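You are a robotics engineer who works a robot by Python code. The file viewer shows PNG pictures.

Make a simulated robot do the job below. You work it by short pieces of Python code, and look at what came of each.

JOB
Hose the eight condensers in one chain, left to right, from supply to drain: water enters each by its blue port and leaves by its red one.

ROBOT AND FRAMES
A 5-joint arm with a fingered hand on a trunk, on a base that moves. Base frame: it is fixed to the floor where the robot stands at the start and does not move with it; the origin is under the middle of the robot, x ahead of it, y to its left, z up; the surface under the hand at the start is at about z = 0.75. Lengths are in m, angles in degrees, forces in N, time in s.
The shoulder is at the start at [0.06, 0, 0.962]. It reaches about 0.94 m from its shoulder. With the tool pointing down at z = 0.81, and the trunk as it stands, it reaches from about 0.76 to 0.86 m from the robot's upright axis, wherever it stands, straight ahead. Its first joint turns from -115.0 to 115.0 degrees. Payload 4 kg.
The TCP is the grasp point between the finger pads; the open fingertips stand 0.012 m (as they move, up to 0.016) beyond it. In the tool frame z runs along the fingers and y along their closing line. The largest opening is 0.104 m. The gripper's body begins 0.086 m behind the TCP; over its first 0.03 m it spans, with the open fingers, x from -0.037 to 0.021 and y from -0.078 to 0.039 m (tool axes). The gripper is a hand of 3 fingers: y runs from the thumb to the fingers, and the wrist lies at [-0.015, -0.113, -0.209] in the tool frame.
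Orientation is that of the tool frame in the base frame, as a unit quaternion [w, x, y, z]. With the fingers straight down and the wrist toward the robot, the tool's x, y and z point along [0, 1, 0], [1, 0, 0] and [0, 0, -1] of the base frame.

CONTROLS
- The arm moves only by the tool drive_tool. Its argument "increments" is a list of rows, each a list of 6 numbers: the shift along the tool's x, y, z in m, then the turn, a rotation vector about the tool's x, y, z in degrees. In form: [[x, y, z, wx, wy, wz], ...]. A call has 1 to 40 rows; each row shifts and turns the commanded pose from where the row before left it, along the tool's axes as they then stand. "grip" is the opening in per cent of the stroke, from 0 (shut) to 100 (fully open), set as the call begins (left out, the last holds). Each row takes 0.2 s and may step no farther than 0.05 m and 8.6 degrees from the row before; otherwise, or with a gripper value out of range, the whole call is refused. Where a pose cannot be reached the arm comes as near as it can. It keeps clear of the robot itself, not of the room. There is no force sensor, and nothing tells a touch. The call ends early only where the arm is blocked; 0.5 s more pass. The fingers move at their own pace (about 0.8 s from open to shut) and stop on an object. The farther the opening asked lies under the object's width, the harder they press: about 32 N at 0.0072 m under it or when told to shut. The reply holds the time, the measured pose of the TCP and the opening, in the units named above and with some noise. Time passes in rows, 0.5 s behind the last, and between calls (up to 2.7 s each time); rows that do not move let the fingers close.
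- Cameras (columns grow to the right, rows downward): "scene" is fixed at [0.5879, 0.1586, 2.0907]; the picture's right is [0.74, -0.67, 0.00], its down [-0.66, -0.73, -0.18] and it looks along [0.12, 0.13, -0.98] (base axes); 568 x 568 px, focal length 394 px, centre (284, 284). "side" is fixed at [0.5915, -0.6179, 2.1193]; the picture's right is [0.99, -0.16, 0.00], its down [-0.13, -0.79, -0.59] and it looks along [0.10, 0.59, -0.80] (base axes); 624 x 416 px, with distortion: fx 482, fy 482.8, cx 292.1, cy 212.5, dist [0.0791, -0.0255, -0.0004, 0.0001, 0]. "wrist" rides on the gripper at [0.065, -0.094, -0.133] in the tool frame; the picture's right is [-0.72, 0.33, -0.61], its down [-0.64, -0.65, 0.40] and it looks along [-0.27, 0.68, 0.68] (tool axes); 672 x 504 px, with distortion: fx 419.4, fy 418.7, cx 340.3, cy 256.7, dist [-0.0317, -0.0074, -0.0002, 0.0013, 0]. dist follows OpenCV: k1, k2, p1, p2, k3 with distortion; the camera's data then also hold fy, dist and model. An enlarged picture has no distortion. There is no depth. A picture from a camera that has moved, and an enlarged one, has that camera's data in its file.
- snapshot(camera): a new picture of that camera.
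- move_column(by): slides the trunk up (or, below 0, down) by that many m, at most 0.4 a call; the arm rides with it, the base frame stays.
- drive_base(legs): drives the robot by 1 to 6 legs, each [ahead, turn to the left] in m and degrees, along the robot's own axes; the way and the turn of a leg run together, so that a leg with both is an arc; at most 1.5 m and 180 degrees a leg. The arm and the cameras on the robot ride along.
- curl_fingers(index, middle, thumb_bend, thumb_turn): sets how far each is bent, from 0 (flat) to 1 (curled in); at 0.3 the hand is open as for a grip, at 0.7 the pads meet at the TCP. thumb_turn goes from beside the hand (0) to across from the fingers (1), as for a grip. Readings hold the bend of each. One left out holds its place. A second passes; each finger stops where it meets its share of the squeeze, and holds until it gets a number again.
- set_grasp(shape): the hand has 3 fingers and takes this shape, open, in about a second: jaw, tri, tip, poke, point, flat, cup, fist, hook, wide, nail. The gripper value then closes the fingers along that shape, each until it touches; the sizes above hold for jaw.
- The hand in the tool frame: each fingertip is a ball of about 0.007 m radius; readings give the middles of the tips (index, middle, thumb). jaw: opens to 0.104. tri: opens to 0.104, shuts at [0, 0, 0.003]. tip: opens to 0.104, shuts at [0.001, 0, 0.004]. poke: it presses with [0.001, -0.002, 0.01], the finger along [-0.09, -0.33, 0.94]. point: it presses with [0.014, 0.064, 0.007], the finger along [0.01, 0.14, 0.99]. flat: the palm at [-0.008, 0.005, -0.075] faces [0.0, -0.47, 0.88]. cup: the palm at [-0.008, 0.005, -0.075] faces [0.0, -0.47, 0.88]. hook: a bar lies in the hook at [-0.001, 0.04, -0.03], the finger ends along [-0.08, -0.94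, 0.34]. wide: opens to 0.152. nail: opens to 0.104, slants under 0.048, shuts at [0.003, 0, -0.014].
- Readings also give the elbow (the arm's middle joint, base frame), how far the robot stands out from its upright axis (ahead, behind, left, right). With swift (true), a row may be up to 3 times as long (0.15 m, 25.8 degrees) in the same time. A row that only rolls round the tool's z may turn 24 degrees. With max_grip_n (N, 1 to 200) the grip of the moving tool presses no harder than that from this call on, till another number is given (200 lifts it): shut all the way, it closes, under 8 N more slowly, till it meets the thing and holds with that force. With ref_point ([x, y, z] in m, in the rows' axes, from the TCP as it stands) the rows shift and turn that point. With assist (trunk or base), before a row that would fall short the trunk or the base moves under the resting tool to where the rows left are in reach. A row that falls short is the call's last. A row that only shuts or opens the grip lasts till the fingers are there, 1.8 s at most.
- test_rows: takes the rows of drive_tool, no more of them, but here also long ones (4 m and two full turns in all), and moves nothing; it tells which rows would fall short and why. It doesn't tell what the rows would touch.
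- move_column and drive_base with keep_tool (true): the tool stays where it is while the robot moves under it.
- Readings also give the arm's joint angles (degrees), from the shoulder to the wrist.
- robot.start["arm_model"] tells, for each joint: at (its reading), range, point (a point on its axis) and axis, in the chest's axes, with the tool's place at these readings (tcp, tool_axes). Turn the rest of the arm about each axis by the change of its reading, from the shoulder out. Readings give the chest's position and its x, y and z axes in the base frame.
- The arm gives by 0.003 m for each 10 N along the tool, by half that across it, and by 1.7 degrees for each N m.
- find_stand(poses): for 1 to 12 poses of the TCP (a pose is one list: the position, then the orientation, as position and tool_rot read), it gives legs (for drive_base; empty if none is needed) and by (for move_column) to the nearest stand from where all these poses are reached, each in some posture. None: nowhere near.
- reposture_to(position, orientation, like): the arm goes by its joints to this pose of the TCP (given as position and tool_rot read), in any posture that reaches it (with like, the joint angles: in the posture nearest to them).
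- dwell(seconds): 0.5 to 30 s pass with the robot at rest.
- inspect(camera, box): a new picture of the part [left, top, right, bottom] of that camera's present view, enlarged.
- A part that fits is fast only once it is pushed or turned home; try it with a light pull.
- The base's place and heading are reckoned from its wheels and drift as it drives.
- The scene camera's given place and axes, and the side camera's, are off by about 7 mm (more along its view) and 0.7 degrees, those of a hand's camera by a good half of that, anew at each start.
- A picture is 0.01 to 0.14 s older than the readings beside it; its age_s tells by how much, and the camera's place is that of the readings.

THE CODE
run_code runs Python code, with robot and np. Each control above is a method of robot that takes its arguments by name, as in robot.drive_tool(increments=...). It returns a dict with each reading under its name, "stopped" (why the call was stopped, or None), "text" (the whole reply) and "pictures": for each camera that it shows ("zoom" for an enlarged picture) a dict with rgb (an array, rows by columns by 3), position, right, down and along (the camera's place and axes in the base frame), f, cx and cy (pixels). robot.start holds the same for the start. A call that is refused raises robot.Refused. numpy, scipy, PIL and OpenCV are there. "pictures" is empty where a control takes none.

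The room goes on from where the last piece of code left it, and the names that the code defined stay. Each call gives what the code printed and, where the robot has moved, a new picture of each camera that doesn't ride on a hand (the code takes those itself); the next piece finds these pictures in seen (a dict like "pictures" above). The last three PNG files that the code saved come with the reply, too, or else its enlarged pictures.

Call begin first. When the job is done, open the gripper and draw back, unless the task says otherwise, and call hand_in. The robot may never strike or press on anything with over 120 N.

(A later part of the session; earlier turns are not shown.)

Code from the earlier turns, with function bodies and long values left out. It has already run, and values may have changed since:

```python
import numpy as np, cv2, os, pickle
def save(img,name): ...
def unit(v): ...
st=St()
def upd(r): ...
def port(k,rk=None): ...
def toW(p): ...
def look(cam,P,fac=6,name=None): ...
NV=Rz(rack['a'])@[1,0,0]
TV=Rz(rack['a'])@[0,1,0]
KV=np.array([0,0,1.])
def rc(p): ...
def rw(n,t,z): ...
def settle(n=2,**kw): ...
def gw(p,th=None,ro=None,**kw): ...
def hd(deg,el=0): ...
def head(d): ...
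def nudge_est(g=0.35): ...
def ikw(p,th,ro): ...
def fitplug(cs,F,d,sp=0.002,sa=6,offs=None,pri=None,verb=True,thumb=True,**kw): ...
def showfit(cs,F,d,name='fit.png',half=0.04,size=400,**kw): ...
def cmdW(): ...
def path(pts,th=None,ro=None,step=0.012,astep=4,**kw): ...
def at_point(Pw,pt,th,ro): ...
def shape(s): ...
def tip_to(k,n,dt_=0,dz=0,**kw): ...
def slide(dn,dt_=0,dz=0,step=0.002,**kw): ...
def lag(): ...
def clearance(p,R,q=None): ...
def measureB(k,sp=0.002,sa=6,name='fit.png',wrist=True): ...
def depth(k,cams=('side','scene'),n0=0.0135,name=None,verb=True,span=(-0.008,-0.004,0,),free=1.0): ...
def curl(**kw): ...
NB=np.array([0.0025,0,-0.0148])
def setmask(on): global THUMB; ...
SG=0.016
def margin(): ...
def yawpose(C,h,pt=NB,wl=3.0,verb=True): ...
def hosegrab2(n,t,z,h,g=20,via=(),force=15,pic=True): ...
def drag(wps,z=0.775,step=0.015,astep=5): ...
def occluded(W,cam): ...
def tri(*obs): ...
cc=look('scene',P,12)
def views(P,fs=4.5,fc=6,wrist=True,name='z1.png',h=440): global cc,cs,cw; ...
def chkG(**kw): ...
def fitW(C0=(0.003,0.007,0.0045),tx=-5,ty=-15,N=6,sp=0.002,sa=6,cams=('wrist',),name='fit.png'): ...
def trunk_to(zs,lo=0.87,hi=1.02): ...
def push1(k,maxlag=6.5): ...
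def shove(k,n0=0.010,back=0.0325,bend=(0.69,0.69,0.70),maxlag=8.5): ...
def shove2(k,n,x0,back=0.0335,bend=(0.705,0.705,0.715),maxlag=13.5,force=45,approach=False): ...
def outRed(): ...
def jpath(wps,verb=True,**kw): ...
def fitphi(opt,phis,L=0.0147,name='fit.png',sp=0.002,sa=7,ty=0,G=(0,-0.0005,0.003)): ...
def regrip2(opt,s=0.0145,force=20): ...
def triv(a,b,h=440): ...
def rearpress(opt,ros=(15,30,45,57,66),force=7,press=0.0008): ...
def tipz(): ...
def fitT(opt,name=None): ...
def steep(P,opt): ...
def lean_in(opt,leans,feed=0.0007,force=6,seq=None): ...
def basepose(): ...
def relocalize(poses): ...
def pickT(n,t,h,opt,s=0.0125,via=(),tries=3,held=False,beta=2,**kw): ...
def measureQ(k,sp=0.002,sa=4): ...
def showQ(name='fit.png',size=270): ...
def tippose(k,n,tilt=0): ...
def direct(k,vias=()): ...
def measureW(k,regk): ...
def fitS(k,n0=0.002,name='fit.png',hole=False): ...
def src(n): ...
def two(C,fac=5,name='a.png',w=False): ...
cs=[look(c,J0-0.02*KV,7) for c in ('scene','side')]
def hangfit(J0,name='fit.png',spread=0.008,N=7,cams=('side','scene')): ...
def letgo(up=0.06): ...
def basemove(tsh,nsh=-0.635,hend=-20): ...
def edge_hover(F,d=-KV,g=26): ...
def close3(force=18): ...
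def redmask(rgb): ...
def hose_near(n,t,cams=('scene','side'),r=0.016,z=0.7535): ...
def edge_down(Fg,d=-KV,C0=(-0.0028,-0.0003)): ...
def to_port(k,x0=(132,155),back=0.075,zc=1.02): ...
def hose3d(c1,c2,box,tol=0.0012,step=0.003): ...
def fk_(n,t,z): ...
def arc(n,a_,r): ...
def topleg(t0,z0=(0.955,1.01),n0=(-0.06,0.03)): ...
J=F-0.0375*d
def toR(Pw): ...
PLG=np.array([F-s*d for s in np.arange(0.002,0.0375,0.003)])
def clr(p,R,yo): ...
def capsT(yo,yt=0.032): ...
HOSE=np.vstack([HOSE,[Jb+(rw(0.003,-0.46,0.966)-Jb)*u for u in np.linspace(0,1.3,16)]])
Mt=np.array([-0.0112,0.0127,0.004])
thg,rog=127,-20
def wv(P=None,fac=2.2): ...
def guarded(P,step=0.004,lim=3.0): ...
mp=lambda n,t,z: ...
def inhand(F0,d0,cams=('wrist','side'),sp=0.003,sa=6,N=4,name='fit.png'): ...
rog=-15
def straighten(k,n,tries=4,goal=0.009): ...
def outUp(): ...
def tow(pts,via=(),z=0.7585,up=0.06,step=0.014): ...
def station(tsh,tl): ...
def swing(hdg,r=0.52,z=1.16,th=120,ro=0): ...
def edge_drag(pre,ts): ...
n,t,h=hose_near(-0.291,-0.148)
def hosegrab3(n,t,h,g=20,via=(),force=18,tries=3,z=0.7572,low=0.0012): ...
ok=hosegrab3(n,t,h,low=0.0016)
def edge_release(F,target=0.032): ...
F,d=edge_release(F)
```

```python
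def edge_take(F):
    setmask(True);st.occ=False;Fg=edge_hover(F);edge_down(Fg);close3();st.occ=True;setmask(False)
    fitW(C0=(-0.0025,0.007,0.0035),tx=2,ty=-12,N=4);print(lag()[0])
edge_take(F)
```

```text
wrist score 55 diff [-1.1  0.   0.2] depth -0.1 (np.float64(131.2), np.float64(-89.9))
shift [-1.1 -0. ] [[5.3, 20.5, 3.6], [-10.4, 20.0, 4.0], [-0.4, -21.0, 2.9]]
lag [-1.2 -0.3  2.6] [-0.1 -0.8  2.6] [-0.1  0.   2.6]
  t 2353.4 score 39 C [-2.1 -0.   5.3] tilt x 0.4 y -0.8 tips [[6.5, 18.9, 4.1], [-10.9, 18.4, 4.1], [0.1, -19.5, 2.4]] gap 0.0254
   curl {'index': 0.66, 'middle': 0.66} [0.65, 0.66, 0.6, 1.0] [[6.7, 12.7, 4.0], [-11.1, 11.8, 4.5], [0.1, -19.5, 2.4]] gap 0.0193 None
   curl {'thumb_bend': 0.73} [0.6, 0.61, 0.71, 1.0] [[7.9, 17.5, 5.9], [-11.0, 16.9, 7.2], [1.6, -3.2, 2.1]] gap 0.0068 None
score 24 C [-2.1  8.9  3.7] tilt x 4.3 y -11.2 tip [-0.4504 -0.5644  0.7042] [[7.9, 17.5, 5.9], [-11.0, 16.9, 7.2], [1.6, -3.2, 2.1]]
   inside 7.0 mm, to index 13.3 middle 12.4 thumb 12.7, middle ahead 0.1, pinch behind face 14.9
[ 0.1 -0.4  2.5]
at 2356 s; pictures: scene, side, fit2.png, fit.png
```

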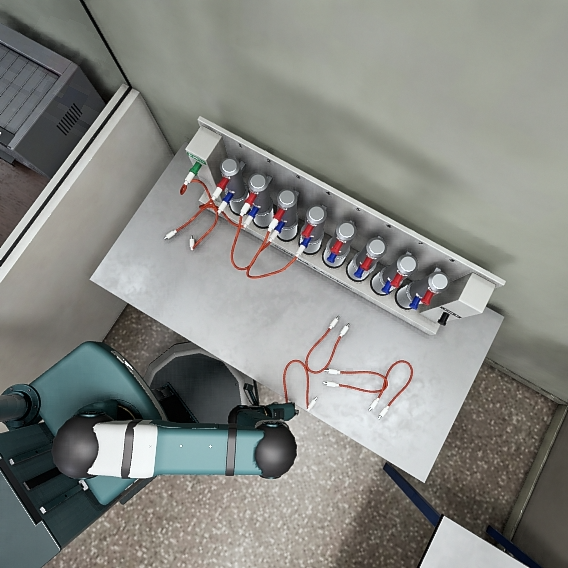

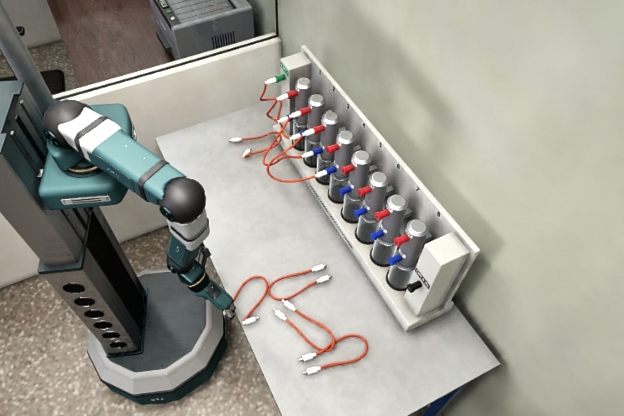

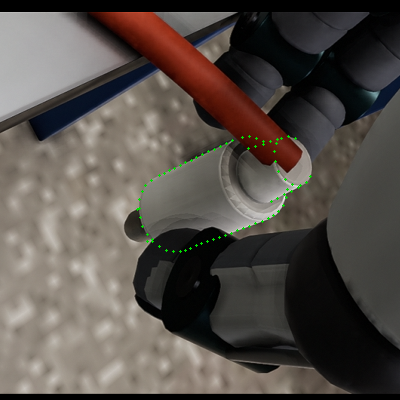

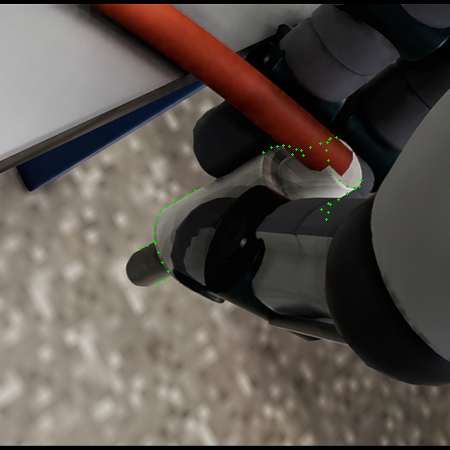

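```python
k='b5'
def edge_lift():
    slide(-0.002,0,0.058,step=0.008);slide(0.06,0.03,0.05,step=0.012);print((st.tips*1e3).round(1).tolist())
    fitW(C0=tuple(st.Ft-SG*st.dt),tx=4,ty=-12,N=3,cams=('wrist','side'),name='fit2.png')
    if st.sw<35: raise ValueError('lost?')
edge_lift();to_port(k);measureB(k,sp=0.002,sa=5,name=None)
tip_to(k,-0.035,step=0.01);print(st.cth,st.cro);measureB(k,sp=0.0015,sa=3);print(margin())
two(port(k)-0.04*NV-0.04*KV-0.04*TV,fac=4.5)
```

```text
[[7.9, 17.5, 5.9], [-12.4, 15.6, 5.0], [1.6, -3.2, 2.1]]
score 78 C [-1.9  8.7  4.1] tilt x 3.4 y -10.7 tip [-0.3922 -0.5342  0.8118] [[7.9, 17.5, 5.9], [-12.4, 15.6, 5.0], [1.6, -3.2, 2.1]]
   inside 6.8 mm, to index 13.3 middle 12.6 thumb 12.5, middle ahead -1.6, pinch behind face 15.4
port pose 133 145 [  2.  62.   0. 116.   0. -44. 145.] True
(0.1023, 'hand[-8, -30, -14]', 'b4') [[6.7, 14.7, 6.4], [-10.5, 15.4, 5.6], [-1.4, -7.4, 0.8]]
t 2373.8 score 75/127 tip (n,t,z) [-70.5   2.   -0.5] rear (t,z) [-0.8  0.6] dir [ 3.1 -1.2] | hand C [-2.1  6.5  8.4] beta 79.1 psi -10.9 gap 0.0087
134.20251264037486 151.46691146550657
t 2375.8 score 82/137 tip (n,t,z) [-33.7   0.6  -1.5] rear (t,z) [ 1.  -1.2] dir [-0.4 -0.4] | hand C [-3.4  7.1  9.8] beta 79.6 psi -10.4 gap 0.0088
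inside 7.2 mm, to index 12.2 middle 10.2 thumb 16.1, middle ahead -0.2, pinch behind face 20.7
at 2378 s; pictures: scene, side, fit2.png, fit.png, a.png
```

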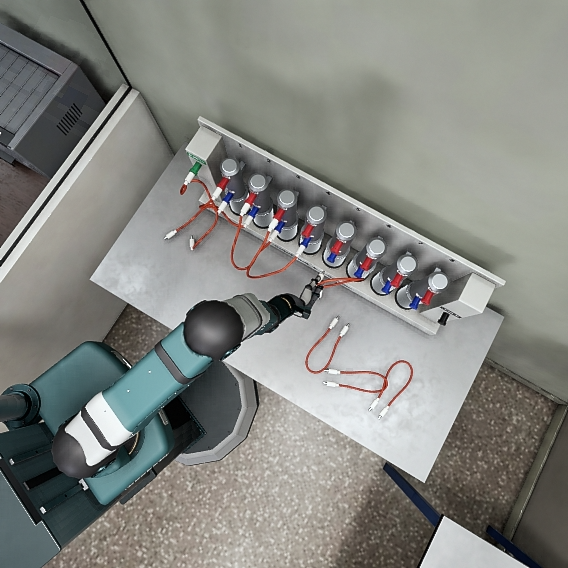

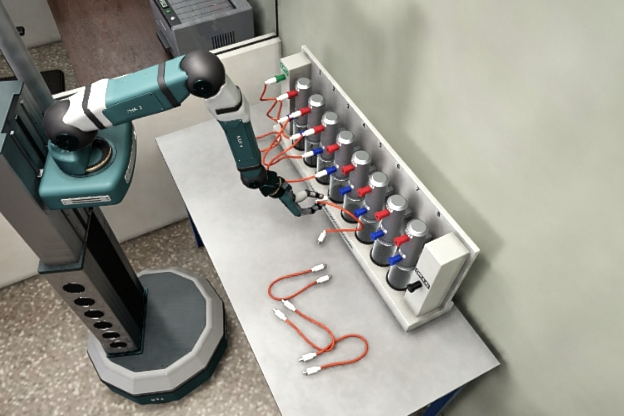

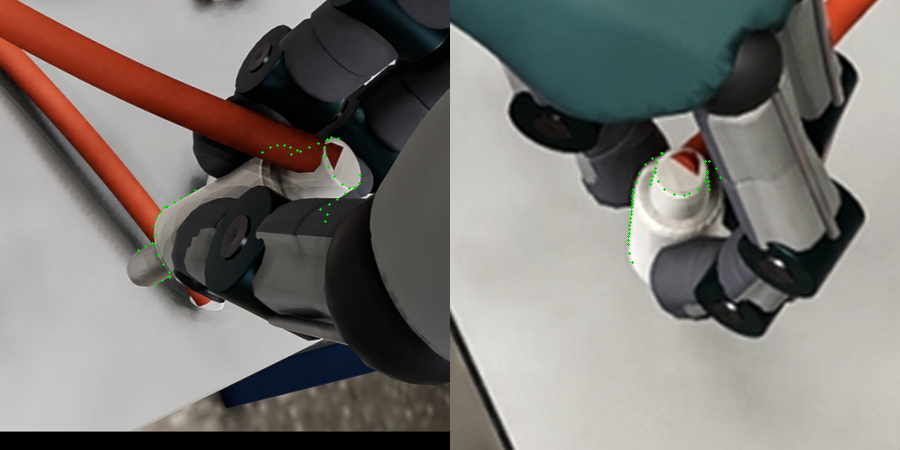

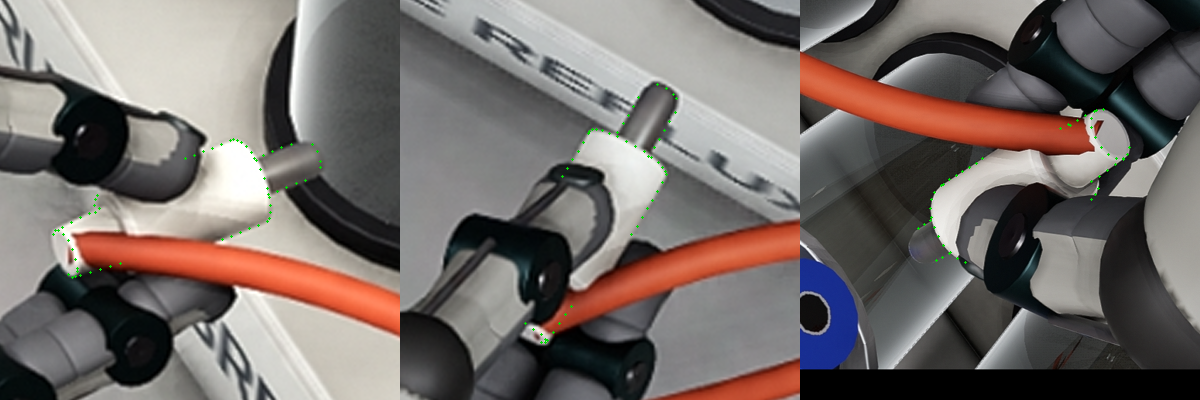

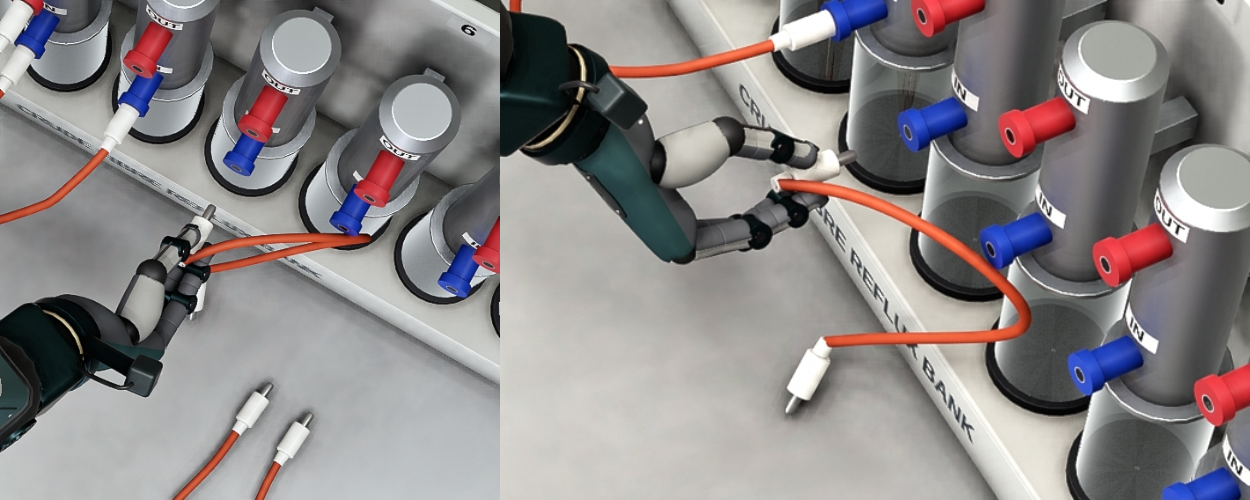

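```python
n=push1(k);print(n,(st.tips*1e3).round(1).tolist())
if 0.003<n<0.0085: n=straighten(k,n,tries=3)
two(port(k)-0.04*NV-0.04*KV-0.04*TV,fac=4.5)
```

```text
t 2379.4 score 72/121 tip (n,t,z) [-5.5 -1.4  0.4] rear (t,z) [-0.4  0.2] dir [-1.1  0.3] | hand C [-2.5  7.4  8.4] beta 79.6 psi -10.3 gap 0.009
t 2381.8 score 77/129 tip (n,t,z) [-3.3  0.2 -0.3] rear (t,z) [0.2 0. ] dir [-0.  -0.4] | hand C [-2.7  7.5  8.1] beta 80.0 psi -9.9 gap 0.009
t 2383.3 score 76/127 tip (n,t,z) [ 3.7 -0.1  0.8] rear (t,z) [0.2 1. ] dir [-0.3 -0.1] | hand C [-2.5  7.2  6.2] beta 79.8 psi -10.0 gap 0.009
   lag [-0.3 -0.4 -1.6] [-0.4  0.1  0.3]
   8.0 [-1.9  0.3 -2.1]   8.9 [-3.8  0.3 -1.5]   9.7 [-5.3  1.8 -2.2]   10.1 [-4.4  1.  -1.9]
  depth b5 score 38 tip (n,t,z) [10.2 -0.1  0.3] rear (t,z) [ 0.2 -0.1] dir [-0.4  0.5] lag [-4.4  1.  -1.9] [-0.6 -0.4  0.2]
0.010137082941984591 [[8.0, 14.5, 5.2], [-11.1, 14.4, 5.6], [-2.5, -6.7, 0.8]]
at 2387 s; pictures: scene, side, fit.png, a.png
```

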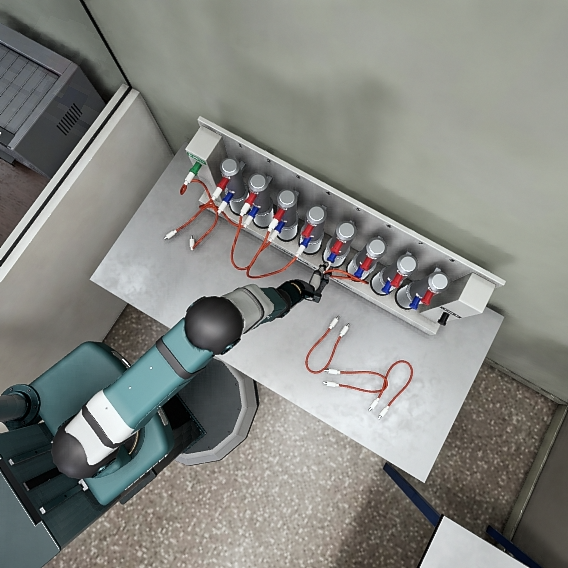

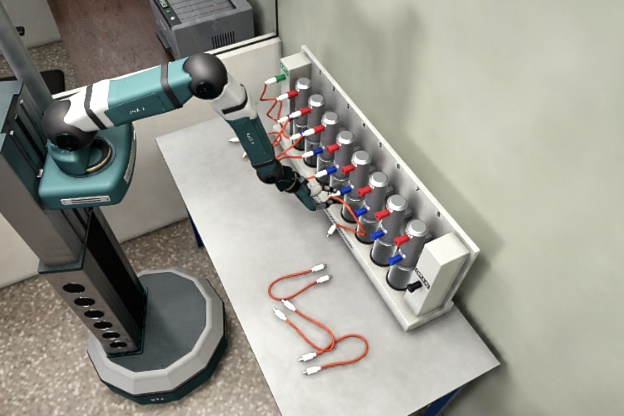

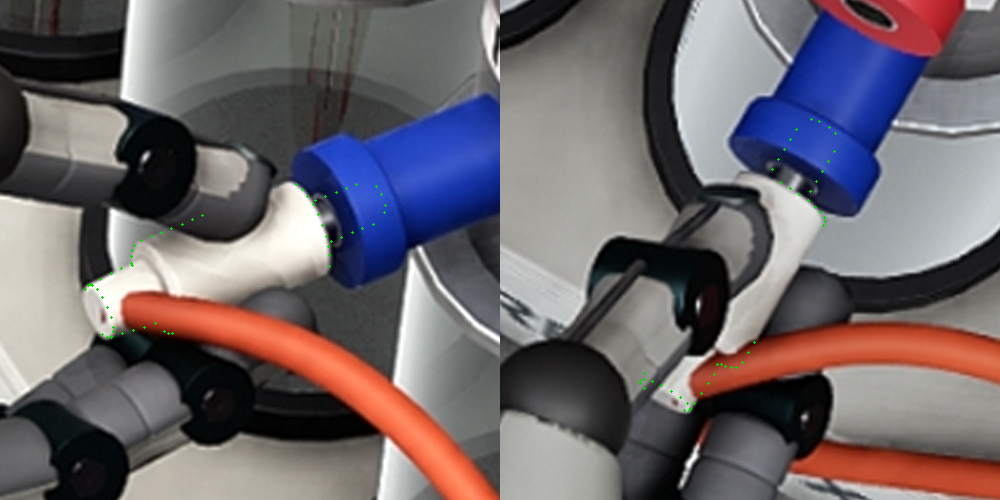

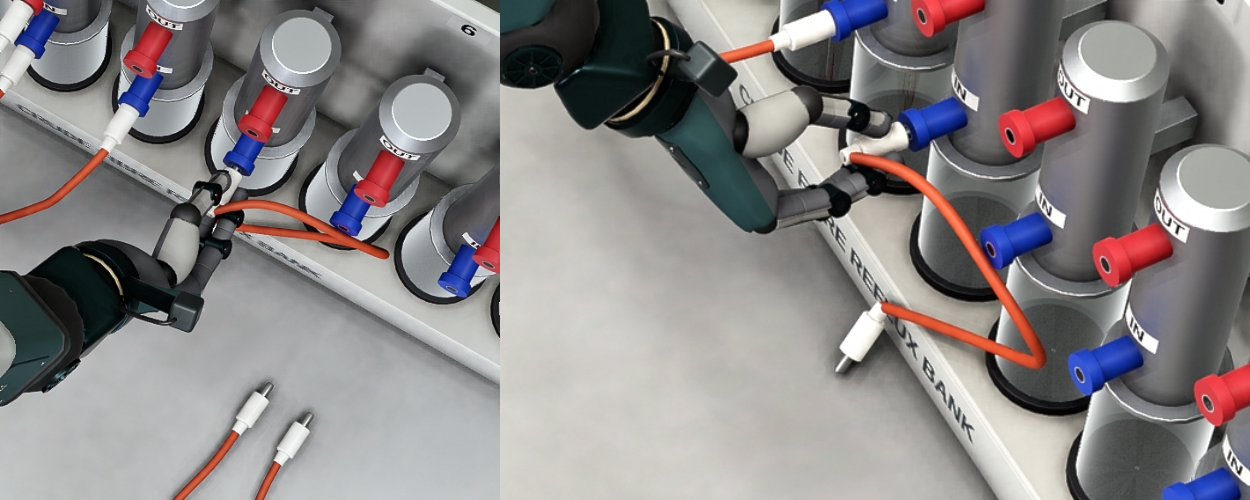

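```python
curl(index=0.59,middle=0.59,thumb_bend=0.59)
n=depth(k,n0=n,span=(0,),verb=True)
n=shove2(k,n,(st.cth,st.cro));print(n)
two(port(k)-0.04*NV-0.07*KV-0.04*TV,fac=4.5)
```

```text
curl {'index': 0.59, 'middle': 0.59, 'thumb_bend': 0.59} [0.58, 0.59, 0.59, 1.0] [[5.9, 22.0, 4.1], [-11.3, 21.3, 4.3], [-4.6, -20.9, 2.7]] gap 0.0293 None
  depth b5 score 113 tip (n,t,z) [10.2 -0.   0.3] rear (t,z) [-0.8  1. ] dir [ 0.8 -0.9] lag [ 0.8  0.6 -2.1] [-0.3 -0.2 -0. ]
   curl {'index': 0.705, 'middle': 0.705, 'thumb_bend': 0.715} [0.64, 0.7, 0.7, 1.0] [[6.3, 11.4, 6.1], [-11.7, 6.1, 4.4], [-1.7, -6.1, 2.2]] gap 0.0044 None
   lag [ 1.1  0.6 -1. ] [ 1.   2.2 -0.8]
   9.8 [-1.6 -0.  -0.7]   9.7 [-4.6  0.3 -1.2]   10.2 [-6.1  2.3 -0.4]   10.3 [-7.8  2.1 -0.4]   13.9 [-5.5  2.6 -0.5]   14.0 [-7.2  1.7 -0.6][[6.0, 10.1, 5.2], [-10.5, 6.9, 3.9], [1.3, -9.0, 3.3]]
   curl {'index': 0.56, 'middle': 0.56, 'thumb_bend': 0.56} [0.56, 0.56, 0.56, 1.0] [[4.8, 25.2, 4.0], [-11.5, 25.2, 3.9], [-1.9, -26.2, 2.6]] gap 0.0367 None
  depth b5 score 143 tip (n,t,z) [14.   0.3  0.1] rear (t,z) [-1.6 -0.8] dir [2.1 1. ] lag [ 1.5  0.3 -0.5] [-0.3 -0.2  0. ]
0.014037545699846323
at 2403 s; pictures: scene, side, fit2.png, fit.png, a.png
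```

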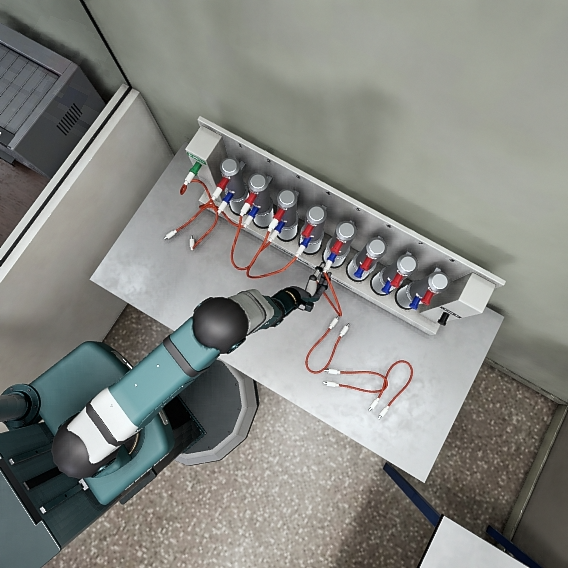

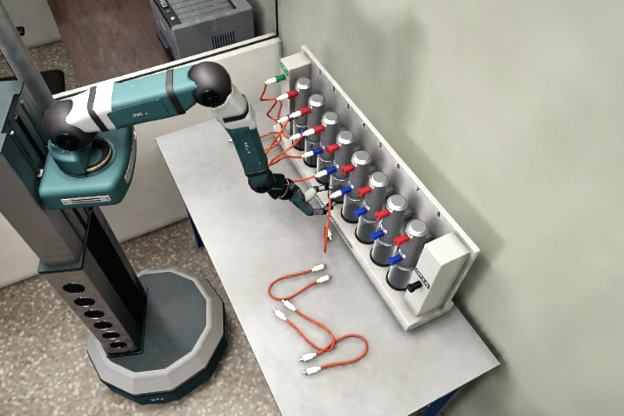

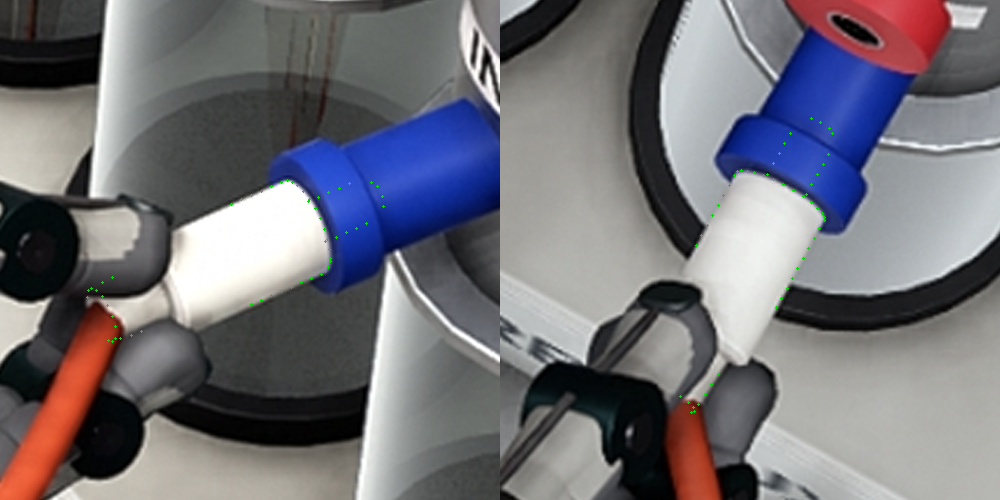

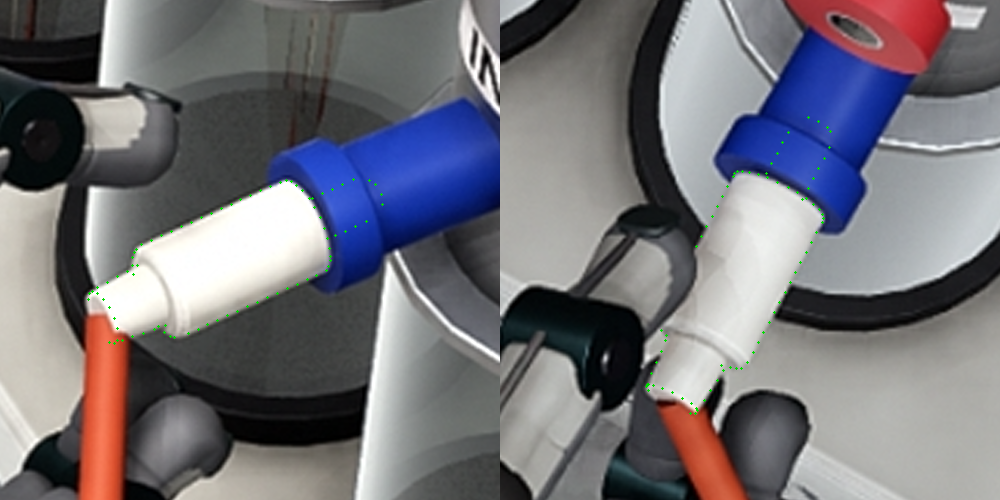

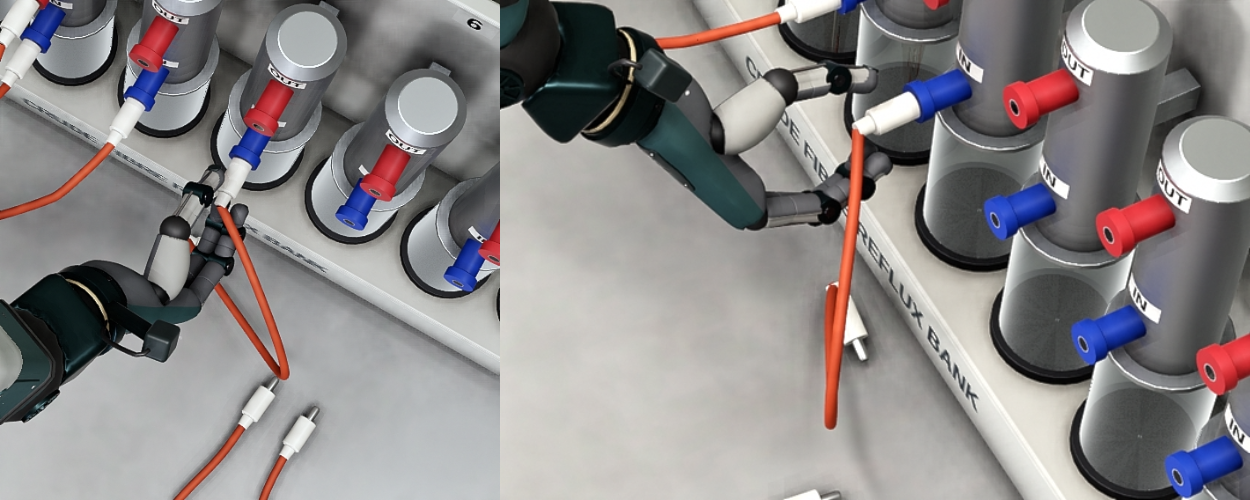

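```python
Gf=np.array([0.012,0.036,-0.012]);th,ro=120,163;tk=rc(port(k))[1]
def arc(n,a_,r): return fk_(n,tk-r*np.cos(np.radians(a_)),0.9506+r*np.sin(np.radians(a_)))
m0=st.margin;st.margin=-0.02
try:
    p0=toW(st.cp);path([p0-0.012*NV+0.012*TV-0.004*KV],step=0.006,grip=90,max_grip_n=15)
    path([(fk_(-0.045,tk+0.022,0.895),th,ro)],step=0.008,astep=3)
finally: st.margin=m0
upd(robot.dwell(seconds=1.5))
views(rw(-0.06,tk-0.03,0.84),fs=5,fc=6,wrist=True)
```

```text
at 2407 s; pictures: scene, side, z1.png
```

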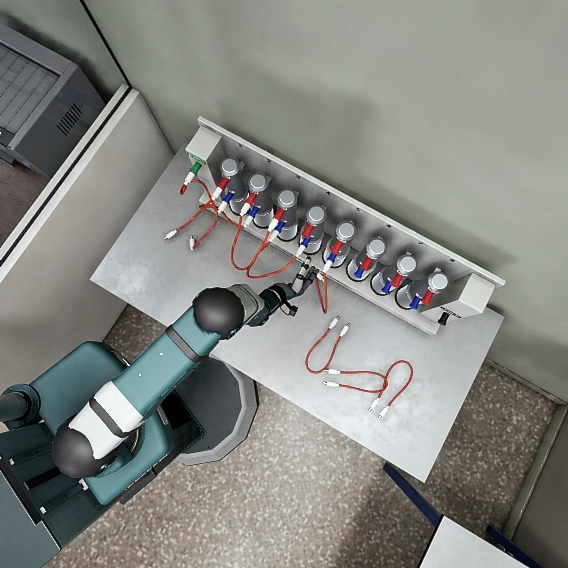

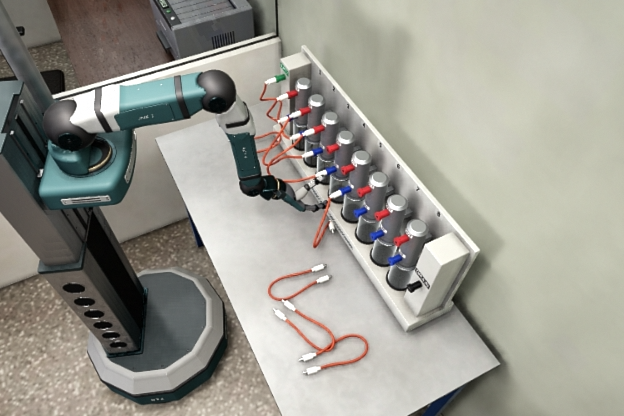

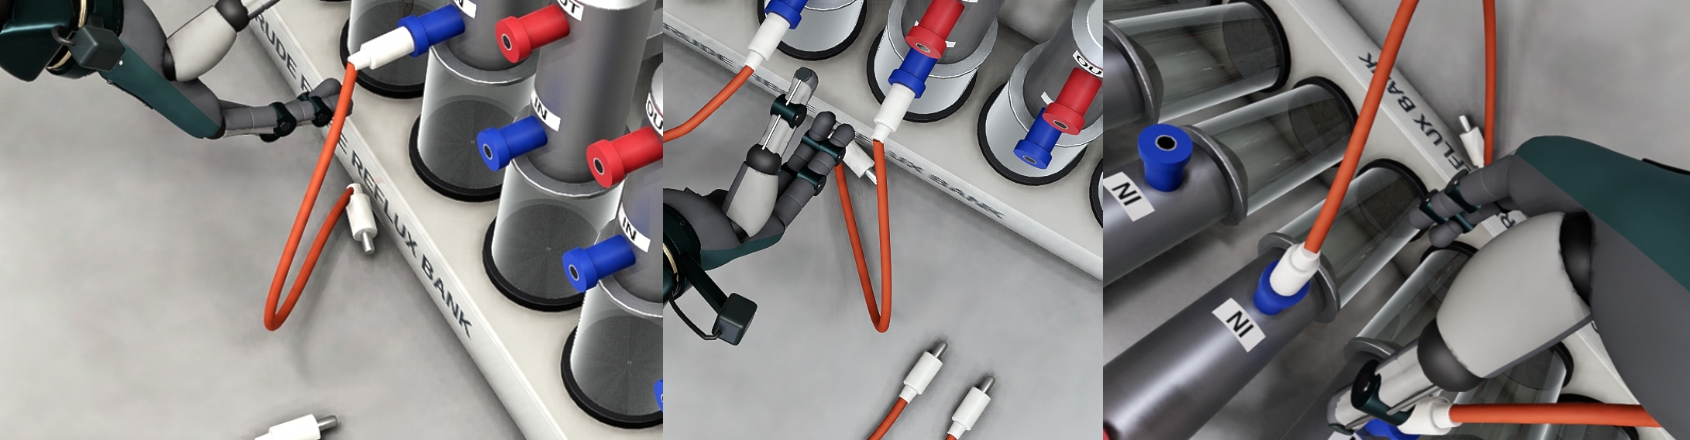

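```python
Pb=triv((271,329),(882,330));Pj=triv((353,188),(843,141));Pt=triv((354,62),(880,138))
Q=hose3d(cs,cc,((-0.13,-0.03),(tk-0.09,tk+0.005),(0.87,0.955)),step=0.002);r=np.linalg.norm(Q-[-0.0375,tk,0.9506],axis=1)
for a in (0.03,0.05,0.07,0.09): s=Q[abs(r-a)<0.002];print(a,len(s),s.mean(0).round(4),s.std(0).round(4))
```

```text
[-0.1222 -0.5283  0.8141] miss mm [0.3, 0.3]
[-0.0098 -0.4358  0.7741] miss mm [1.1, 1.1]
[-0.0367 -0.4626  0.9523] miss mm [0.4, 0.4]
0.03 50 [-0.0495 -0.473   0.9273] [0.0044 0.0039 0.0044]
0.05 50 [-0.0611 -0.4826  0.9136] [0.0044 0.0037 0.005 ]
0.07 46 [-0.0737 -0.4922  0.9007] [0.0039 0.0032 0.0049]
0.09 44 [-0.0863 -0.5016  0.888 ] [0.0036 0.0031 0.0048]
at 2407 s; pictures: none, as the robot has not moved
```

```python
def onflange(tk):
    m0=st.margin;st.margin=-0.02;tn=tk-0.092
    try:
        for i in range(5):
            upd(robot.dwell(seconds=0.7));q=topleg(tn)
            if q is None: raise ValueError('no hose seen')
            if q[2]<0.971: slide(0,0,0.973-q[2],step=0.004);continue
            if abs(q[0]-0.0045)<0.0014: break
            slide(float(np.clip((0.0045-q[0])*0.6,-0.01,0.01)),step=0.004)
        else: raise ValueError('not over the flange')
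        slide(0,0,-0.012,step=0.003);topleg(tn);slide(0,-0.002,-0.025,step=0.006);upd(robot.dwell(seconds=1));topleg(tn)
        slide(-0.005,0,-0.008,step=0.006);slide(-0.08,0,0,step=0.015)
    finally: st.margin=m0
    slide(-0.07,-0.03,0.02,step=0.02,grip=30);upd(robot.dwell(seconds=1.5));topleg(tn)
m0=st.margin;st.margin=-0.02
try:
    path([fk_(-0.068,tk+0.008,0.885)],step=0.01,grip=70)
    path([fk_(-0.066,tk-0.030,0.897),fk_(-0.056,tk-0.045,0.925),fk_(-0.042,tk-0.058,0.95),fk_(-0.030,tk-0.061,0.975)],step=0.006);upd(robot.dwell(seconds=1.0))
    topleg(tk-0.092)
    views(rw(-0.04,tk-0.07,0.89),fs=5,fc=6,wrist=False)
finally: st.margin=m0
```

```text
top leg 497 [-0.0351 -0.5519  0.9825] [0.0041 0.0008 0.0113]
at 2415 s; pictures: scene, side, z1.png
```

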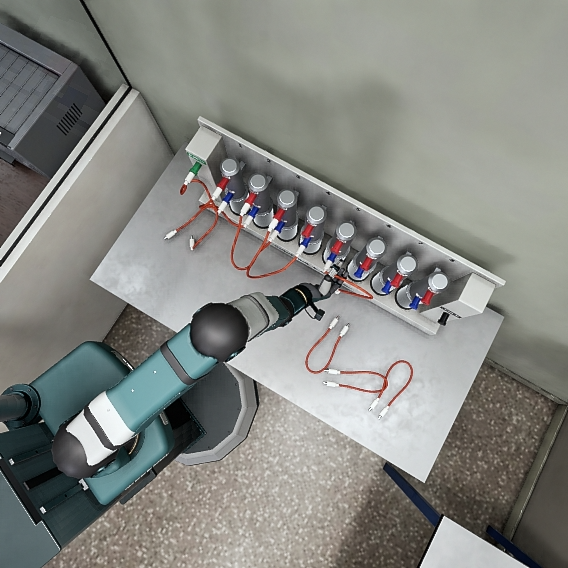

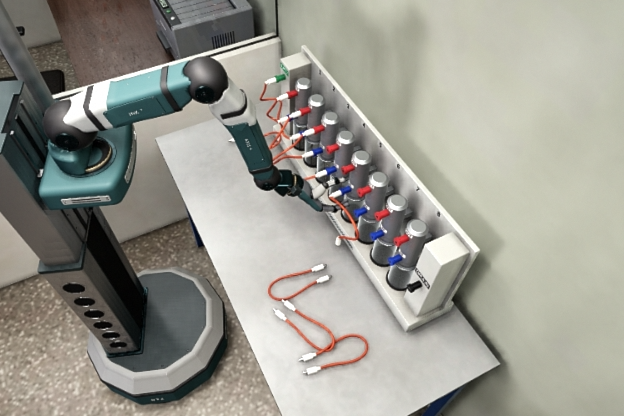

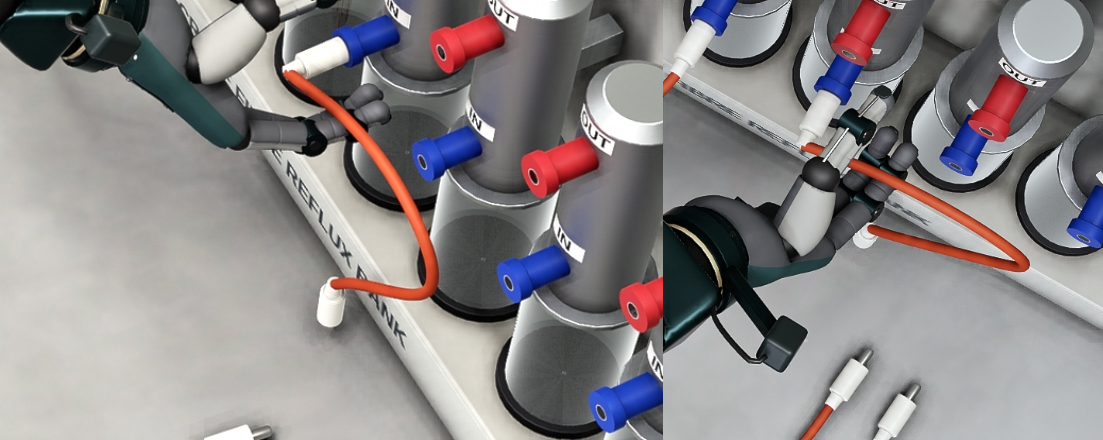

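```python
m0=st.margin;st.margin=-0.02
try: slide(0.018,0,0,step=0.005)
finally: st.margin=m0
onflange(tk)
def freeplug(tk):
    st.occ=False;F,d=hangfit(rw(-0.018,tk-0.07,0.81),spread=0.016,N=16);J=F-0.0375*d
    c1=look('side',J,7);c2=look('scene',J,7);n,t,z=rc(J)
    Q=hose3d(c1,c2,((n-0.03,n+0.05),(t-0.05,t+0.02),(z-0.01,z+0.06)),step=0.0012);r=np.linalg.norm(Q-[n,t,z],axis=1)
    for a in (0.012,0.022,0.035):
        v=Q[abs(r-a)<0.002].mean(0)-[n,t,z];print(a,'heading %.0f el %.0f'%(np.degrees(np.arctan2(v[1],v[0])),np.degrees(np.arcsin(v[2]/np.linalg.norm(v)))))
    return F,d
F,d=freeplug(tk);views(rw(-0.03,tk-0.07,0.87),fs=5,fc=6,wrist=False)
```

```text
top leg 307 [-0.0035 -0.5518  0.9836] [0.003  0.0008 0.0062]
top leg 302 [ 0.0041 -0.5518  0.9834] [0.0029 0.0008 0.0058]
top leg 392 [-0.0032 -0.5518  0.9754] [0.0134 0.0008 0.0172]
top leg 320 [-0.0044 -0.5518  0.9731] [0.0136 0.0008 0.0168]
top leg 323 [-0.0043 -0.5519  0.973 ] [0.0135 0.0008 0.0167]
score 137 F [-0.0092 -0.5164  0.7647] J [-0.0126 -0.5137  0.8019] (np.float64(-38.7), np.float64(-83.3))
0.012 heading -71 el 45
0.022 heading -73 el 49
0.035 heading -72 el 48
at 2428 s; pictures: scene, side, fit.png, z1.png
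```

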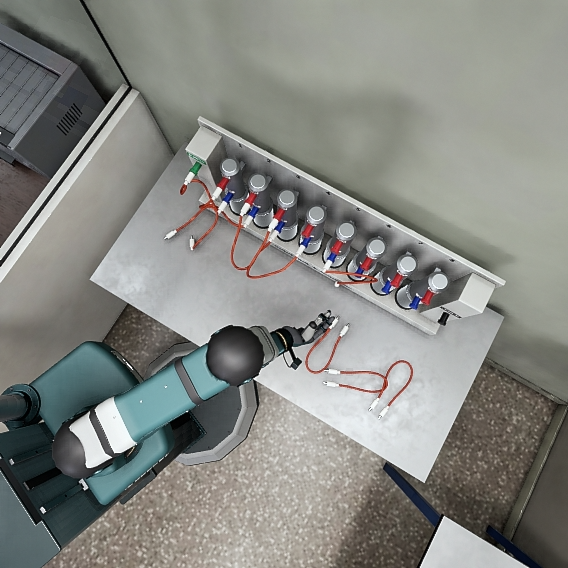

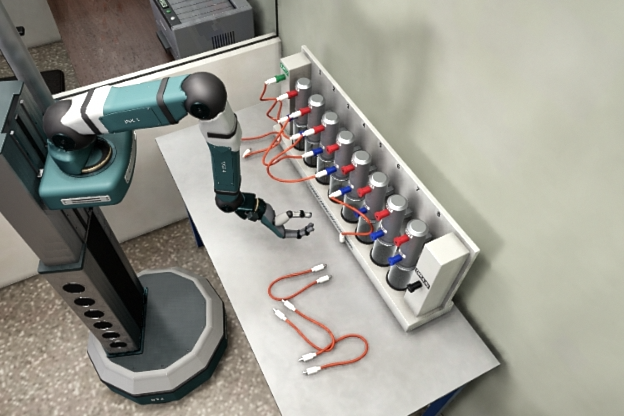

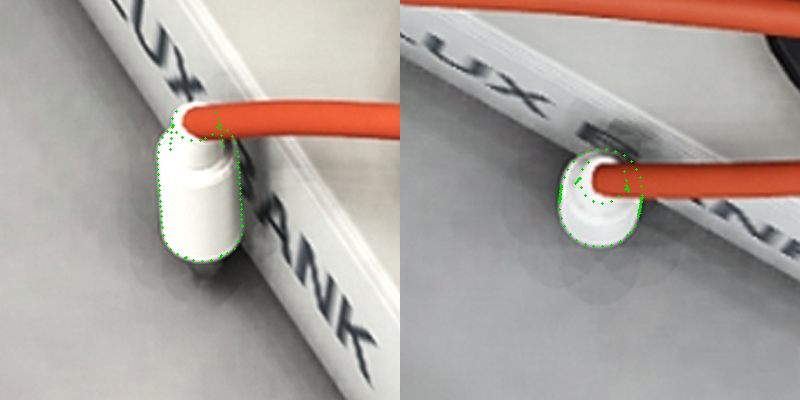

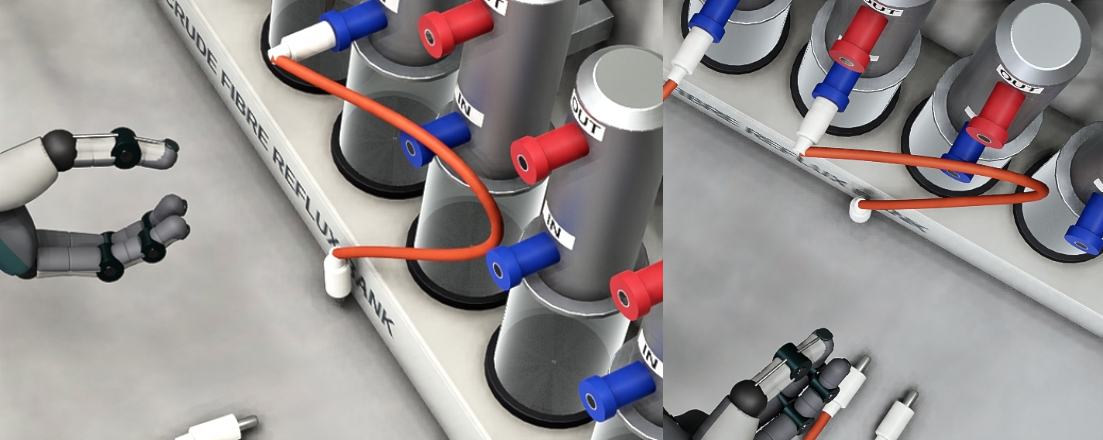

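```python
def hook_plan(F,d,hh,el,tk,thg_=122,rog_=-15):
    global J,HOSE,PLG,thg,rog
    J=F-0.0375*d;thg,rog=thg_,rog_;hv=hd(hh)*np.cos(np.radians(el))+KV*np.sin(np.radians(el));Jb=rw(-0.0375,tk,0.9506)
    HOSE=np.array([J+s*hv for s in np.arange(0,0.07,0.004)]+[J+0.07*hv+(rw(0.03,tk-0.14,0.90)-J-0.07*hv)*u for u in np.linspace(0,1,12)]+[Jb+(rw(0.003,tk-0.092,0.966)-Jb)*u for u in np.linspace(0,1.3,16)])
    PLG=np.array([F-s*d for s in np.arange(0.002,0.0375,0.003)])
    n,t,z=rc(J);zz=max(0.8175,z+0.012);Hc=J+hv*(zz-z-0.003)/hv[2];Mc=Hc+0.0155*hd(hh+95);Mc[2]=zz
    Ms=[J+0.05*hd(150)+(zz+0.012-z)*KV,J+0.018*hd(40)+(zz+0.004-z)*KV,Mc]
    out=(rc(Mc)[0]+0.021)/np.cos(np.radians(hh+90));Me=Mc-out*hd(hh+90);Ms+=[Me,Me-0.0025*NV+0.001*TV+(z-0.001-zz)*KV]
    PM=[at_point(m,Mt,thg,rog) for m in Ms]
    for m,p_ in zip(Ms,PM):
        R_w,q_,ok=ikw(p_,thg,rog);print(rc(m),clr(p_,R_w,0.0127),clearance(p_,R_w,q_),q_.round()[[1,3,5]],ok)
    return PM
PM_=hook_plan(F,d,-72,47,tk)
def hook_start(PM,F,d):
    n,t,_=rc(F);path([(rw(-0.2,t-0.01,0.95),150,90),(rw(-0.17,t+0.005,0.88),thg,rog)],step=0.02,astep=7,grip=30,max_grip_n=18)
    curl(index=0.66,middle=0.66,thumb_bend=0.52)
    path([PM[0]-0.04*NV+0.005*KV,PM[0]],step=0.012);settle(1);nudge_est(0.5)
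    st.occ=True;z=look('wrist',F-0.012*d,3.2);z['wmin']=75
    F1,d1=fitplug([z],F,d,0.002,3,thumb=False,verb=False);showfit([z],F1,d1,'fit2.png');print(st.score,(rc(F1)-rc(F))*1e3,head(d1))
hook_start(PM_,F,d)
```

```text
[-0.0559 -0.4887  0.8295] [28.9 33.3 46.8] (0.0274, 'hand[-2, 36, -90]', 'b5') [ 82.  89. -50.] True
[ 0.0012 -0.5021  0.8215] [11.2 14.3 16.6] (0.0125, 'hand[-2, 2, -120]', 'b5') [ 87.  75. -40.] True
[ 0.0053 -0.5188  0.8175] [ 9.7  5.3 13.4] (0.0173, 'hand[12, 38, -68]', 'condenser') [ 89.  71. -38.] True
[-0.021  -0.5273  0.8175] [16.4  0.6  3.3] (0.0293, 'hand[0, 14, -112]', 'b5') [ 87.  77. -42.] True
[-0.0235 -0.5263  0.8009] [11.1 -4.  -4.9] (0.043, 'hand[0, 14, -112]', 'b5') [ 90.  74. -42.] True
   curl {'index': 0.66, 'middle': 0.66, 'thumb_bend': 0.52} [0.66, 0.66, 0.56, 1.0] [[5.5, 12.2, 3.5], [-11.4, 12.2, 4.2], [-0.7, -31.0, 3.6]] gap 0.0292 None
80.97999476158016 [0.0323 0.4055 0.7727] (np.float64(-39.0), np.float64(-83.2))
at 2438 s; pictures: scene, side, fit2.png
```

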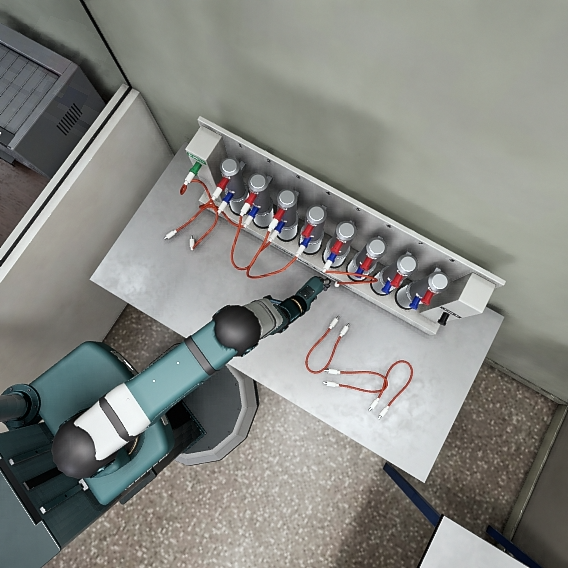

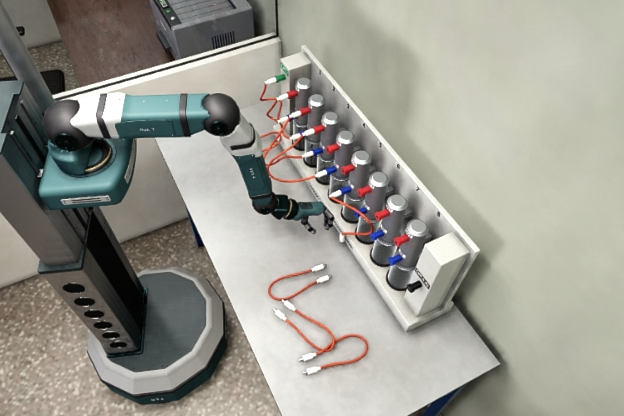

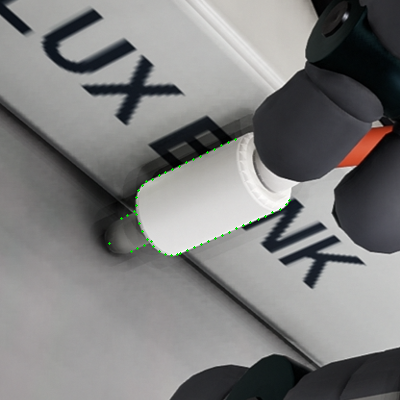

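```python
def hook_out(PM,sh=0.004):
    ok=guarded(PM[1],0.012,3.5) and guarded(PM[2]-sh*TV,0.008,3.5);a=wv()
    ok=ok and guarded(PM[3]-sh*TV,0.006,3.5);b=wv()
    ok=ok and guarded(PM[4],0.004,3.5);c_=wv()
    save(np.hstack([a,b,c_]),'a.png');print(ok,lag()[0]);return ok
if hook_out(PM_):
    p,R=cmdW();J1=p+R@np.array([-0.003,0.003,-0.001]);d0=unit(-KV+0.15*NV);F,d=inhand(J1+0.0375*d0,d0,sp=0.004,sa=10,N=8)
```

```text
True [-1.   1.1  0.1]
score 162 F [-0.0304 -0.5212  0.7646] [ 14.  -80.8] C [-5.  -3.7 18.9] J [-11.3   0.5  -1.2] tilt [ 17.2 -11.3]
at 2450 s; pictures: scene, side, a.png, fit.png
```

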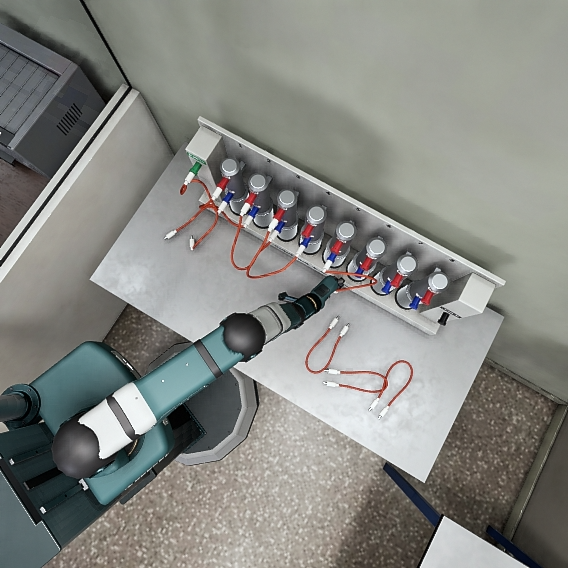

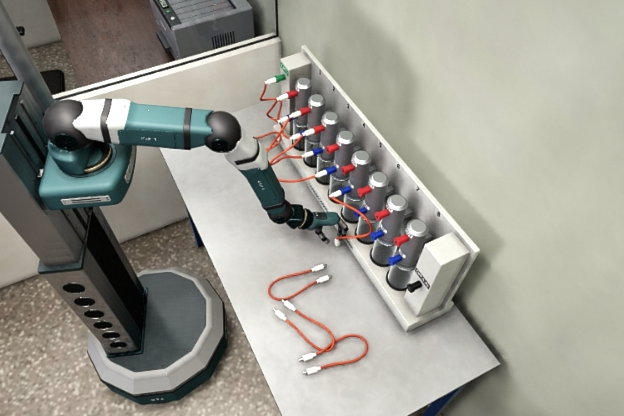

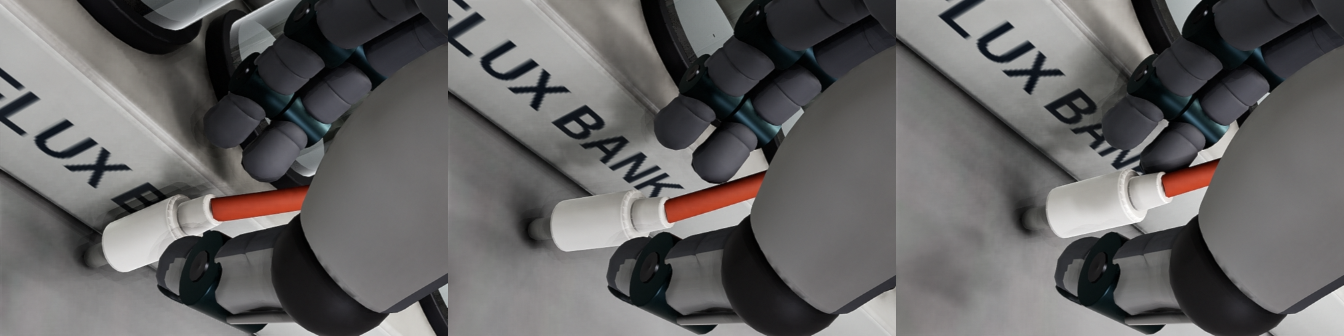

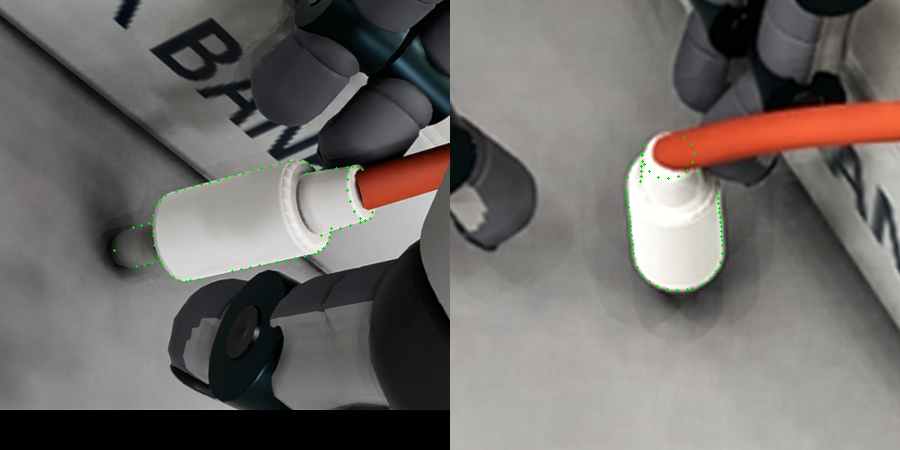

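```python
def to_groove(F,d,ro_=-9,tries=3):
    for i in range(tries):
        Jw=F-0.0375*d;Jt=st.Ft-0.0375*st.dt
        if abs(Jt[0]+0.0035)<0.0025 and abs(st.cro-ro_)<0.1: break
        P1=at_point(Jw,np.array([-0.002,min(Jt[1],0.002),-0.002]),thg,ro_);gw(P1,thg,ro_,step=0.003,astep=2.5,verb=False);settle(1)
        F,d=inhand(F,d,sp=0.003,sa=6,N=3)
    return F,d
F,d=to_groove(F,d);print(lag()[0]);p,R=cmdW();print([rc(p+R@x) for x in st.tips])
```

```text
score 147 F [-0.0384 -0.5289  0.7654] [-17.8 -89.7] C [-5.8 -6.9 17.6] J [-8.7  0.5 -2.4] tilt [  7.7 -20.2]
score 161 F [-0.0389 -0.5306  0.7653] [-30.1 -89.6] C [-0.9 -6.8 18.3] J [-3.7  0.6 -1.7] tilt [  7.6 -20.1]
[-0.7  0.5  0.1]
[array([-0.024 , -0.5266,  0.8009]), array([-0.0298, -0.5424,  0.8025]), array([-0.0646, -0.5198,  0.7865])]
at 2453 s; pictures: scene, side, fit.png
```

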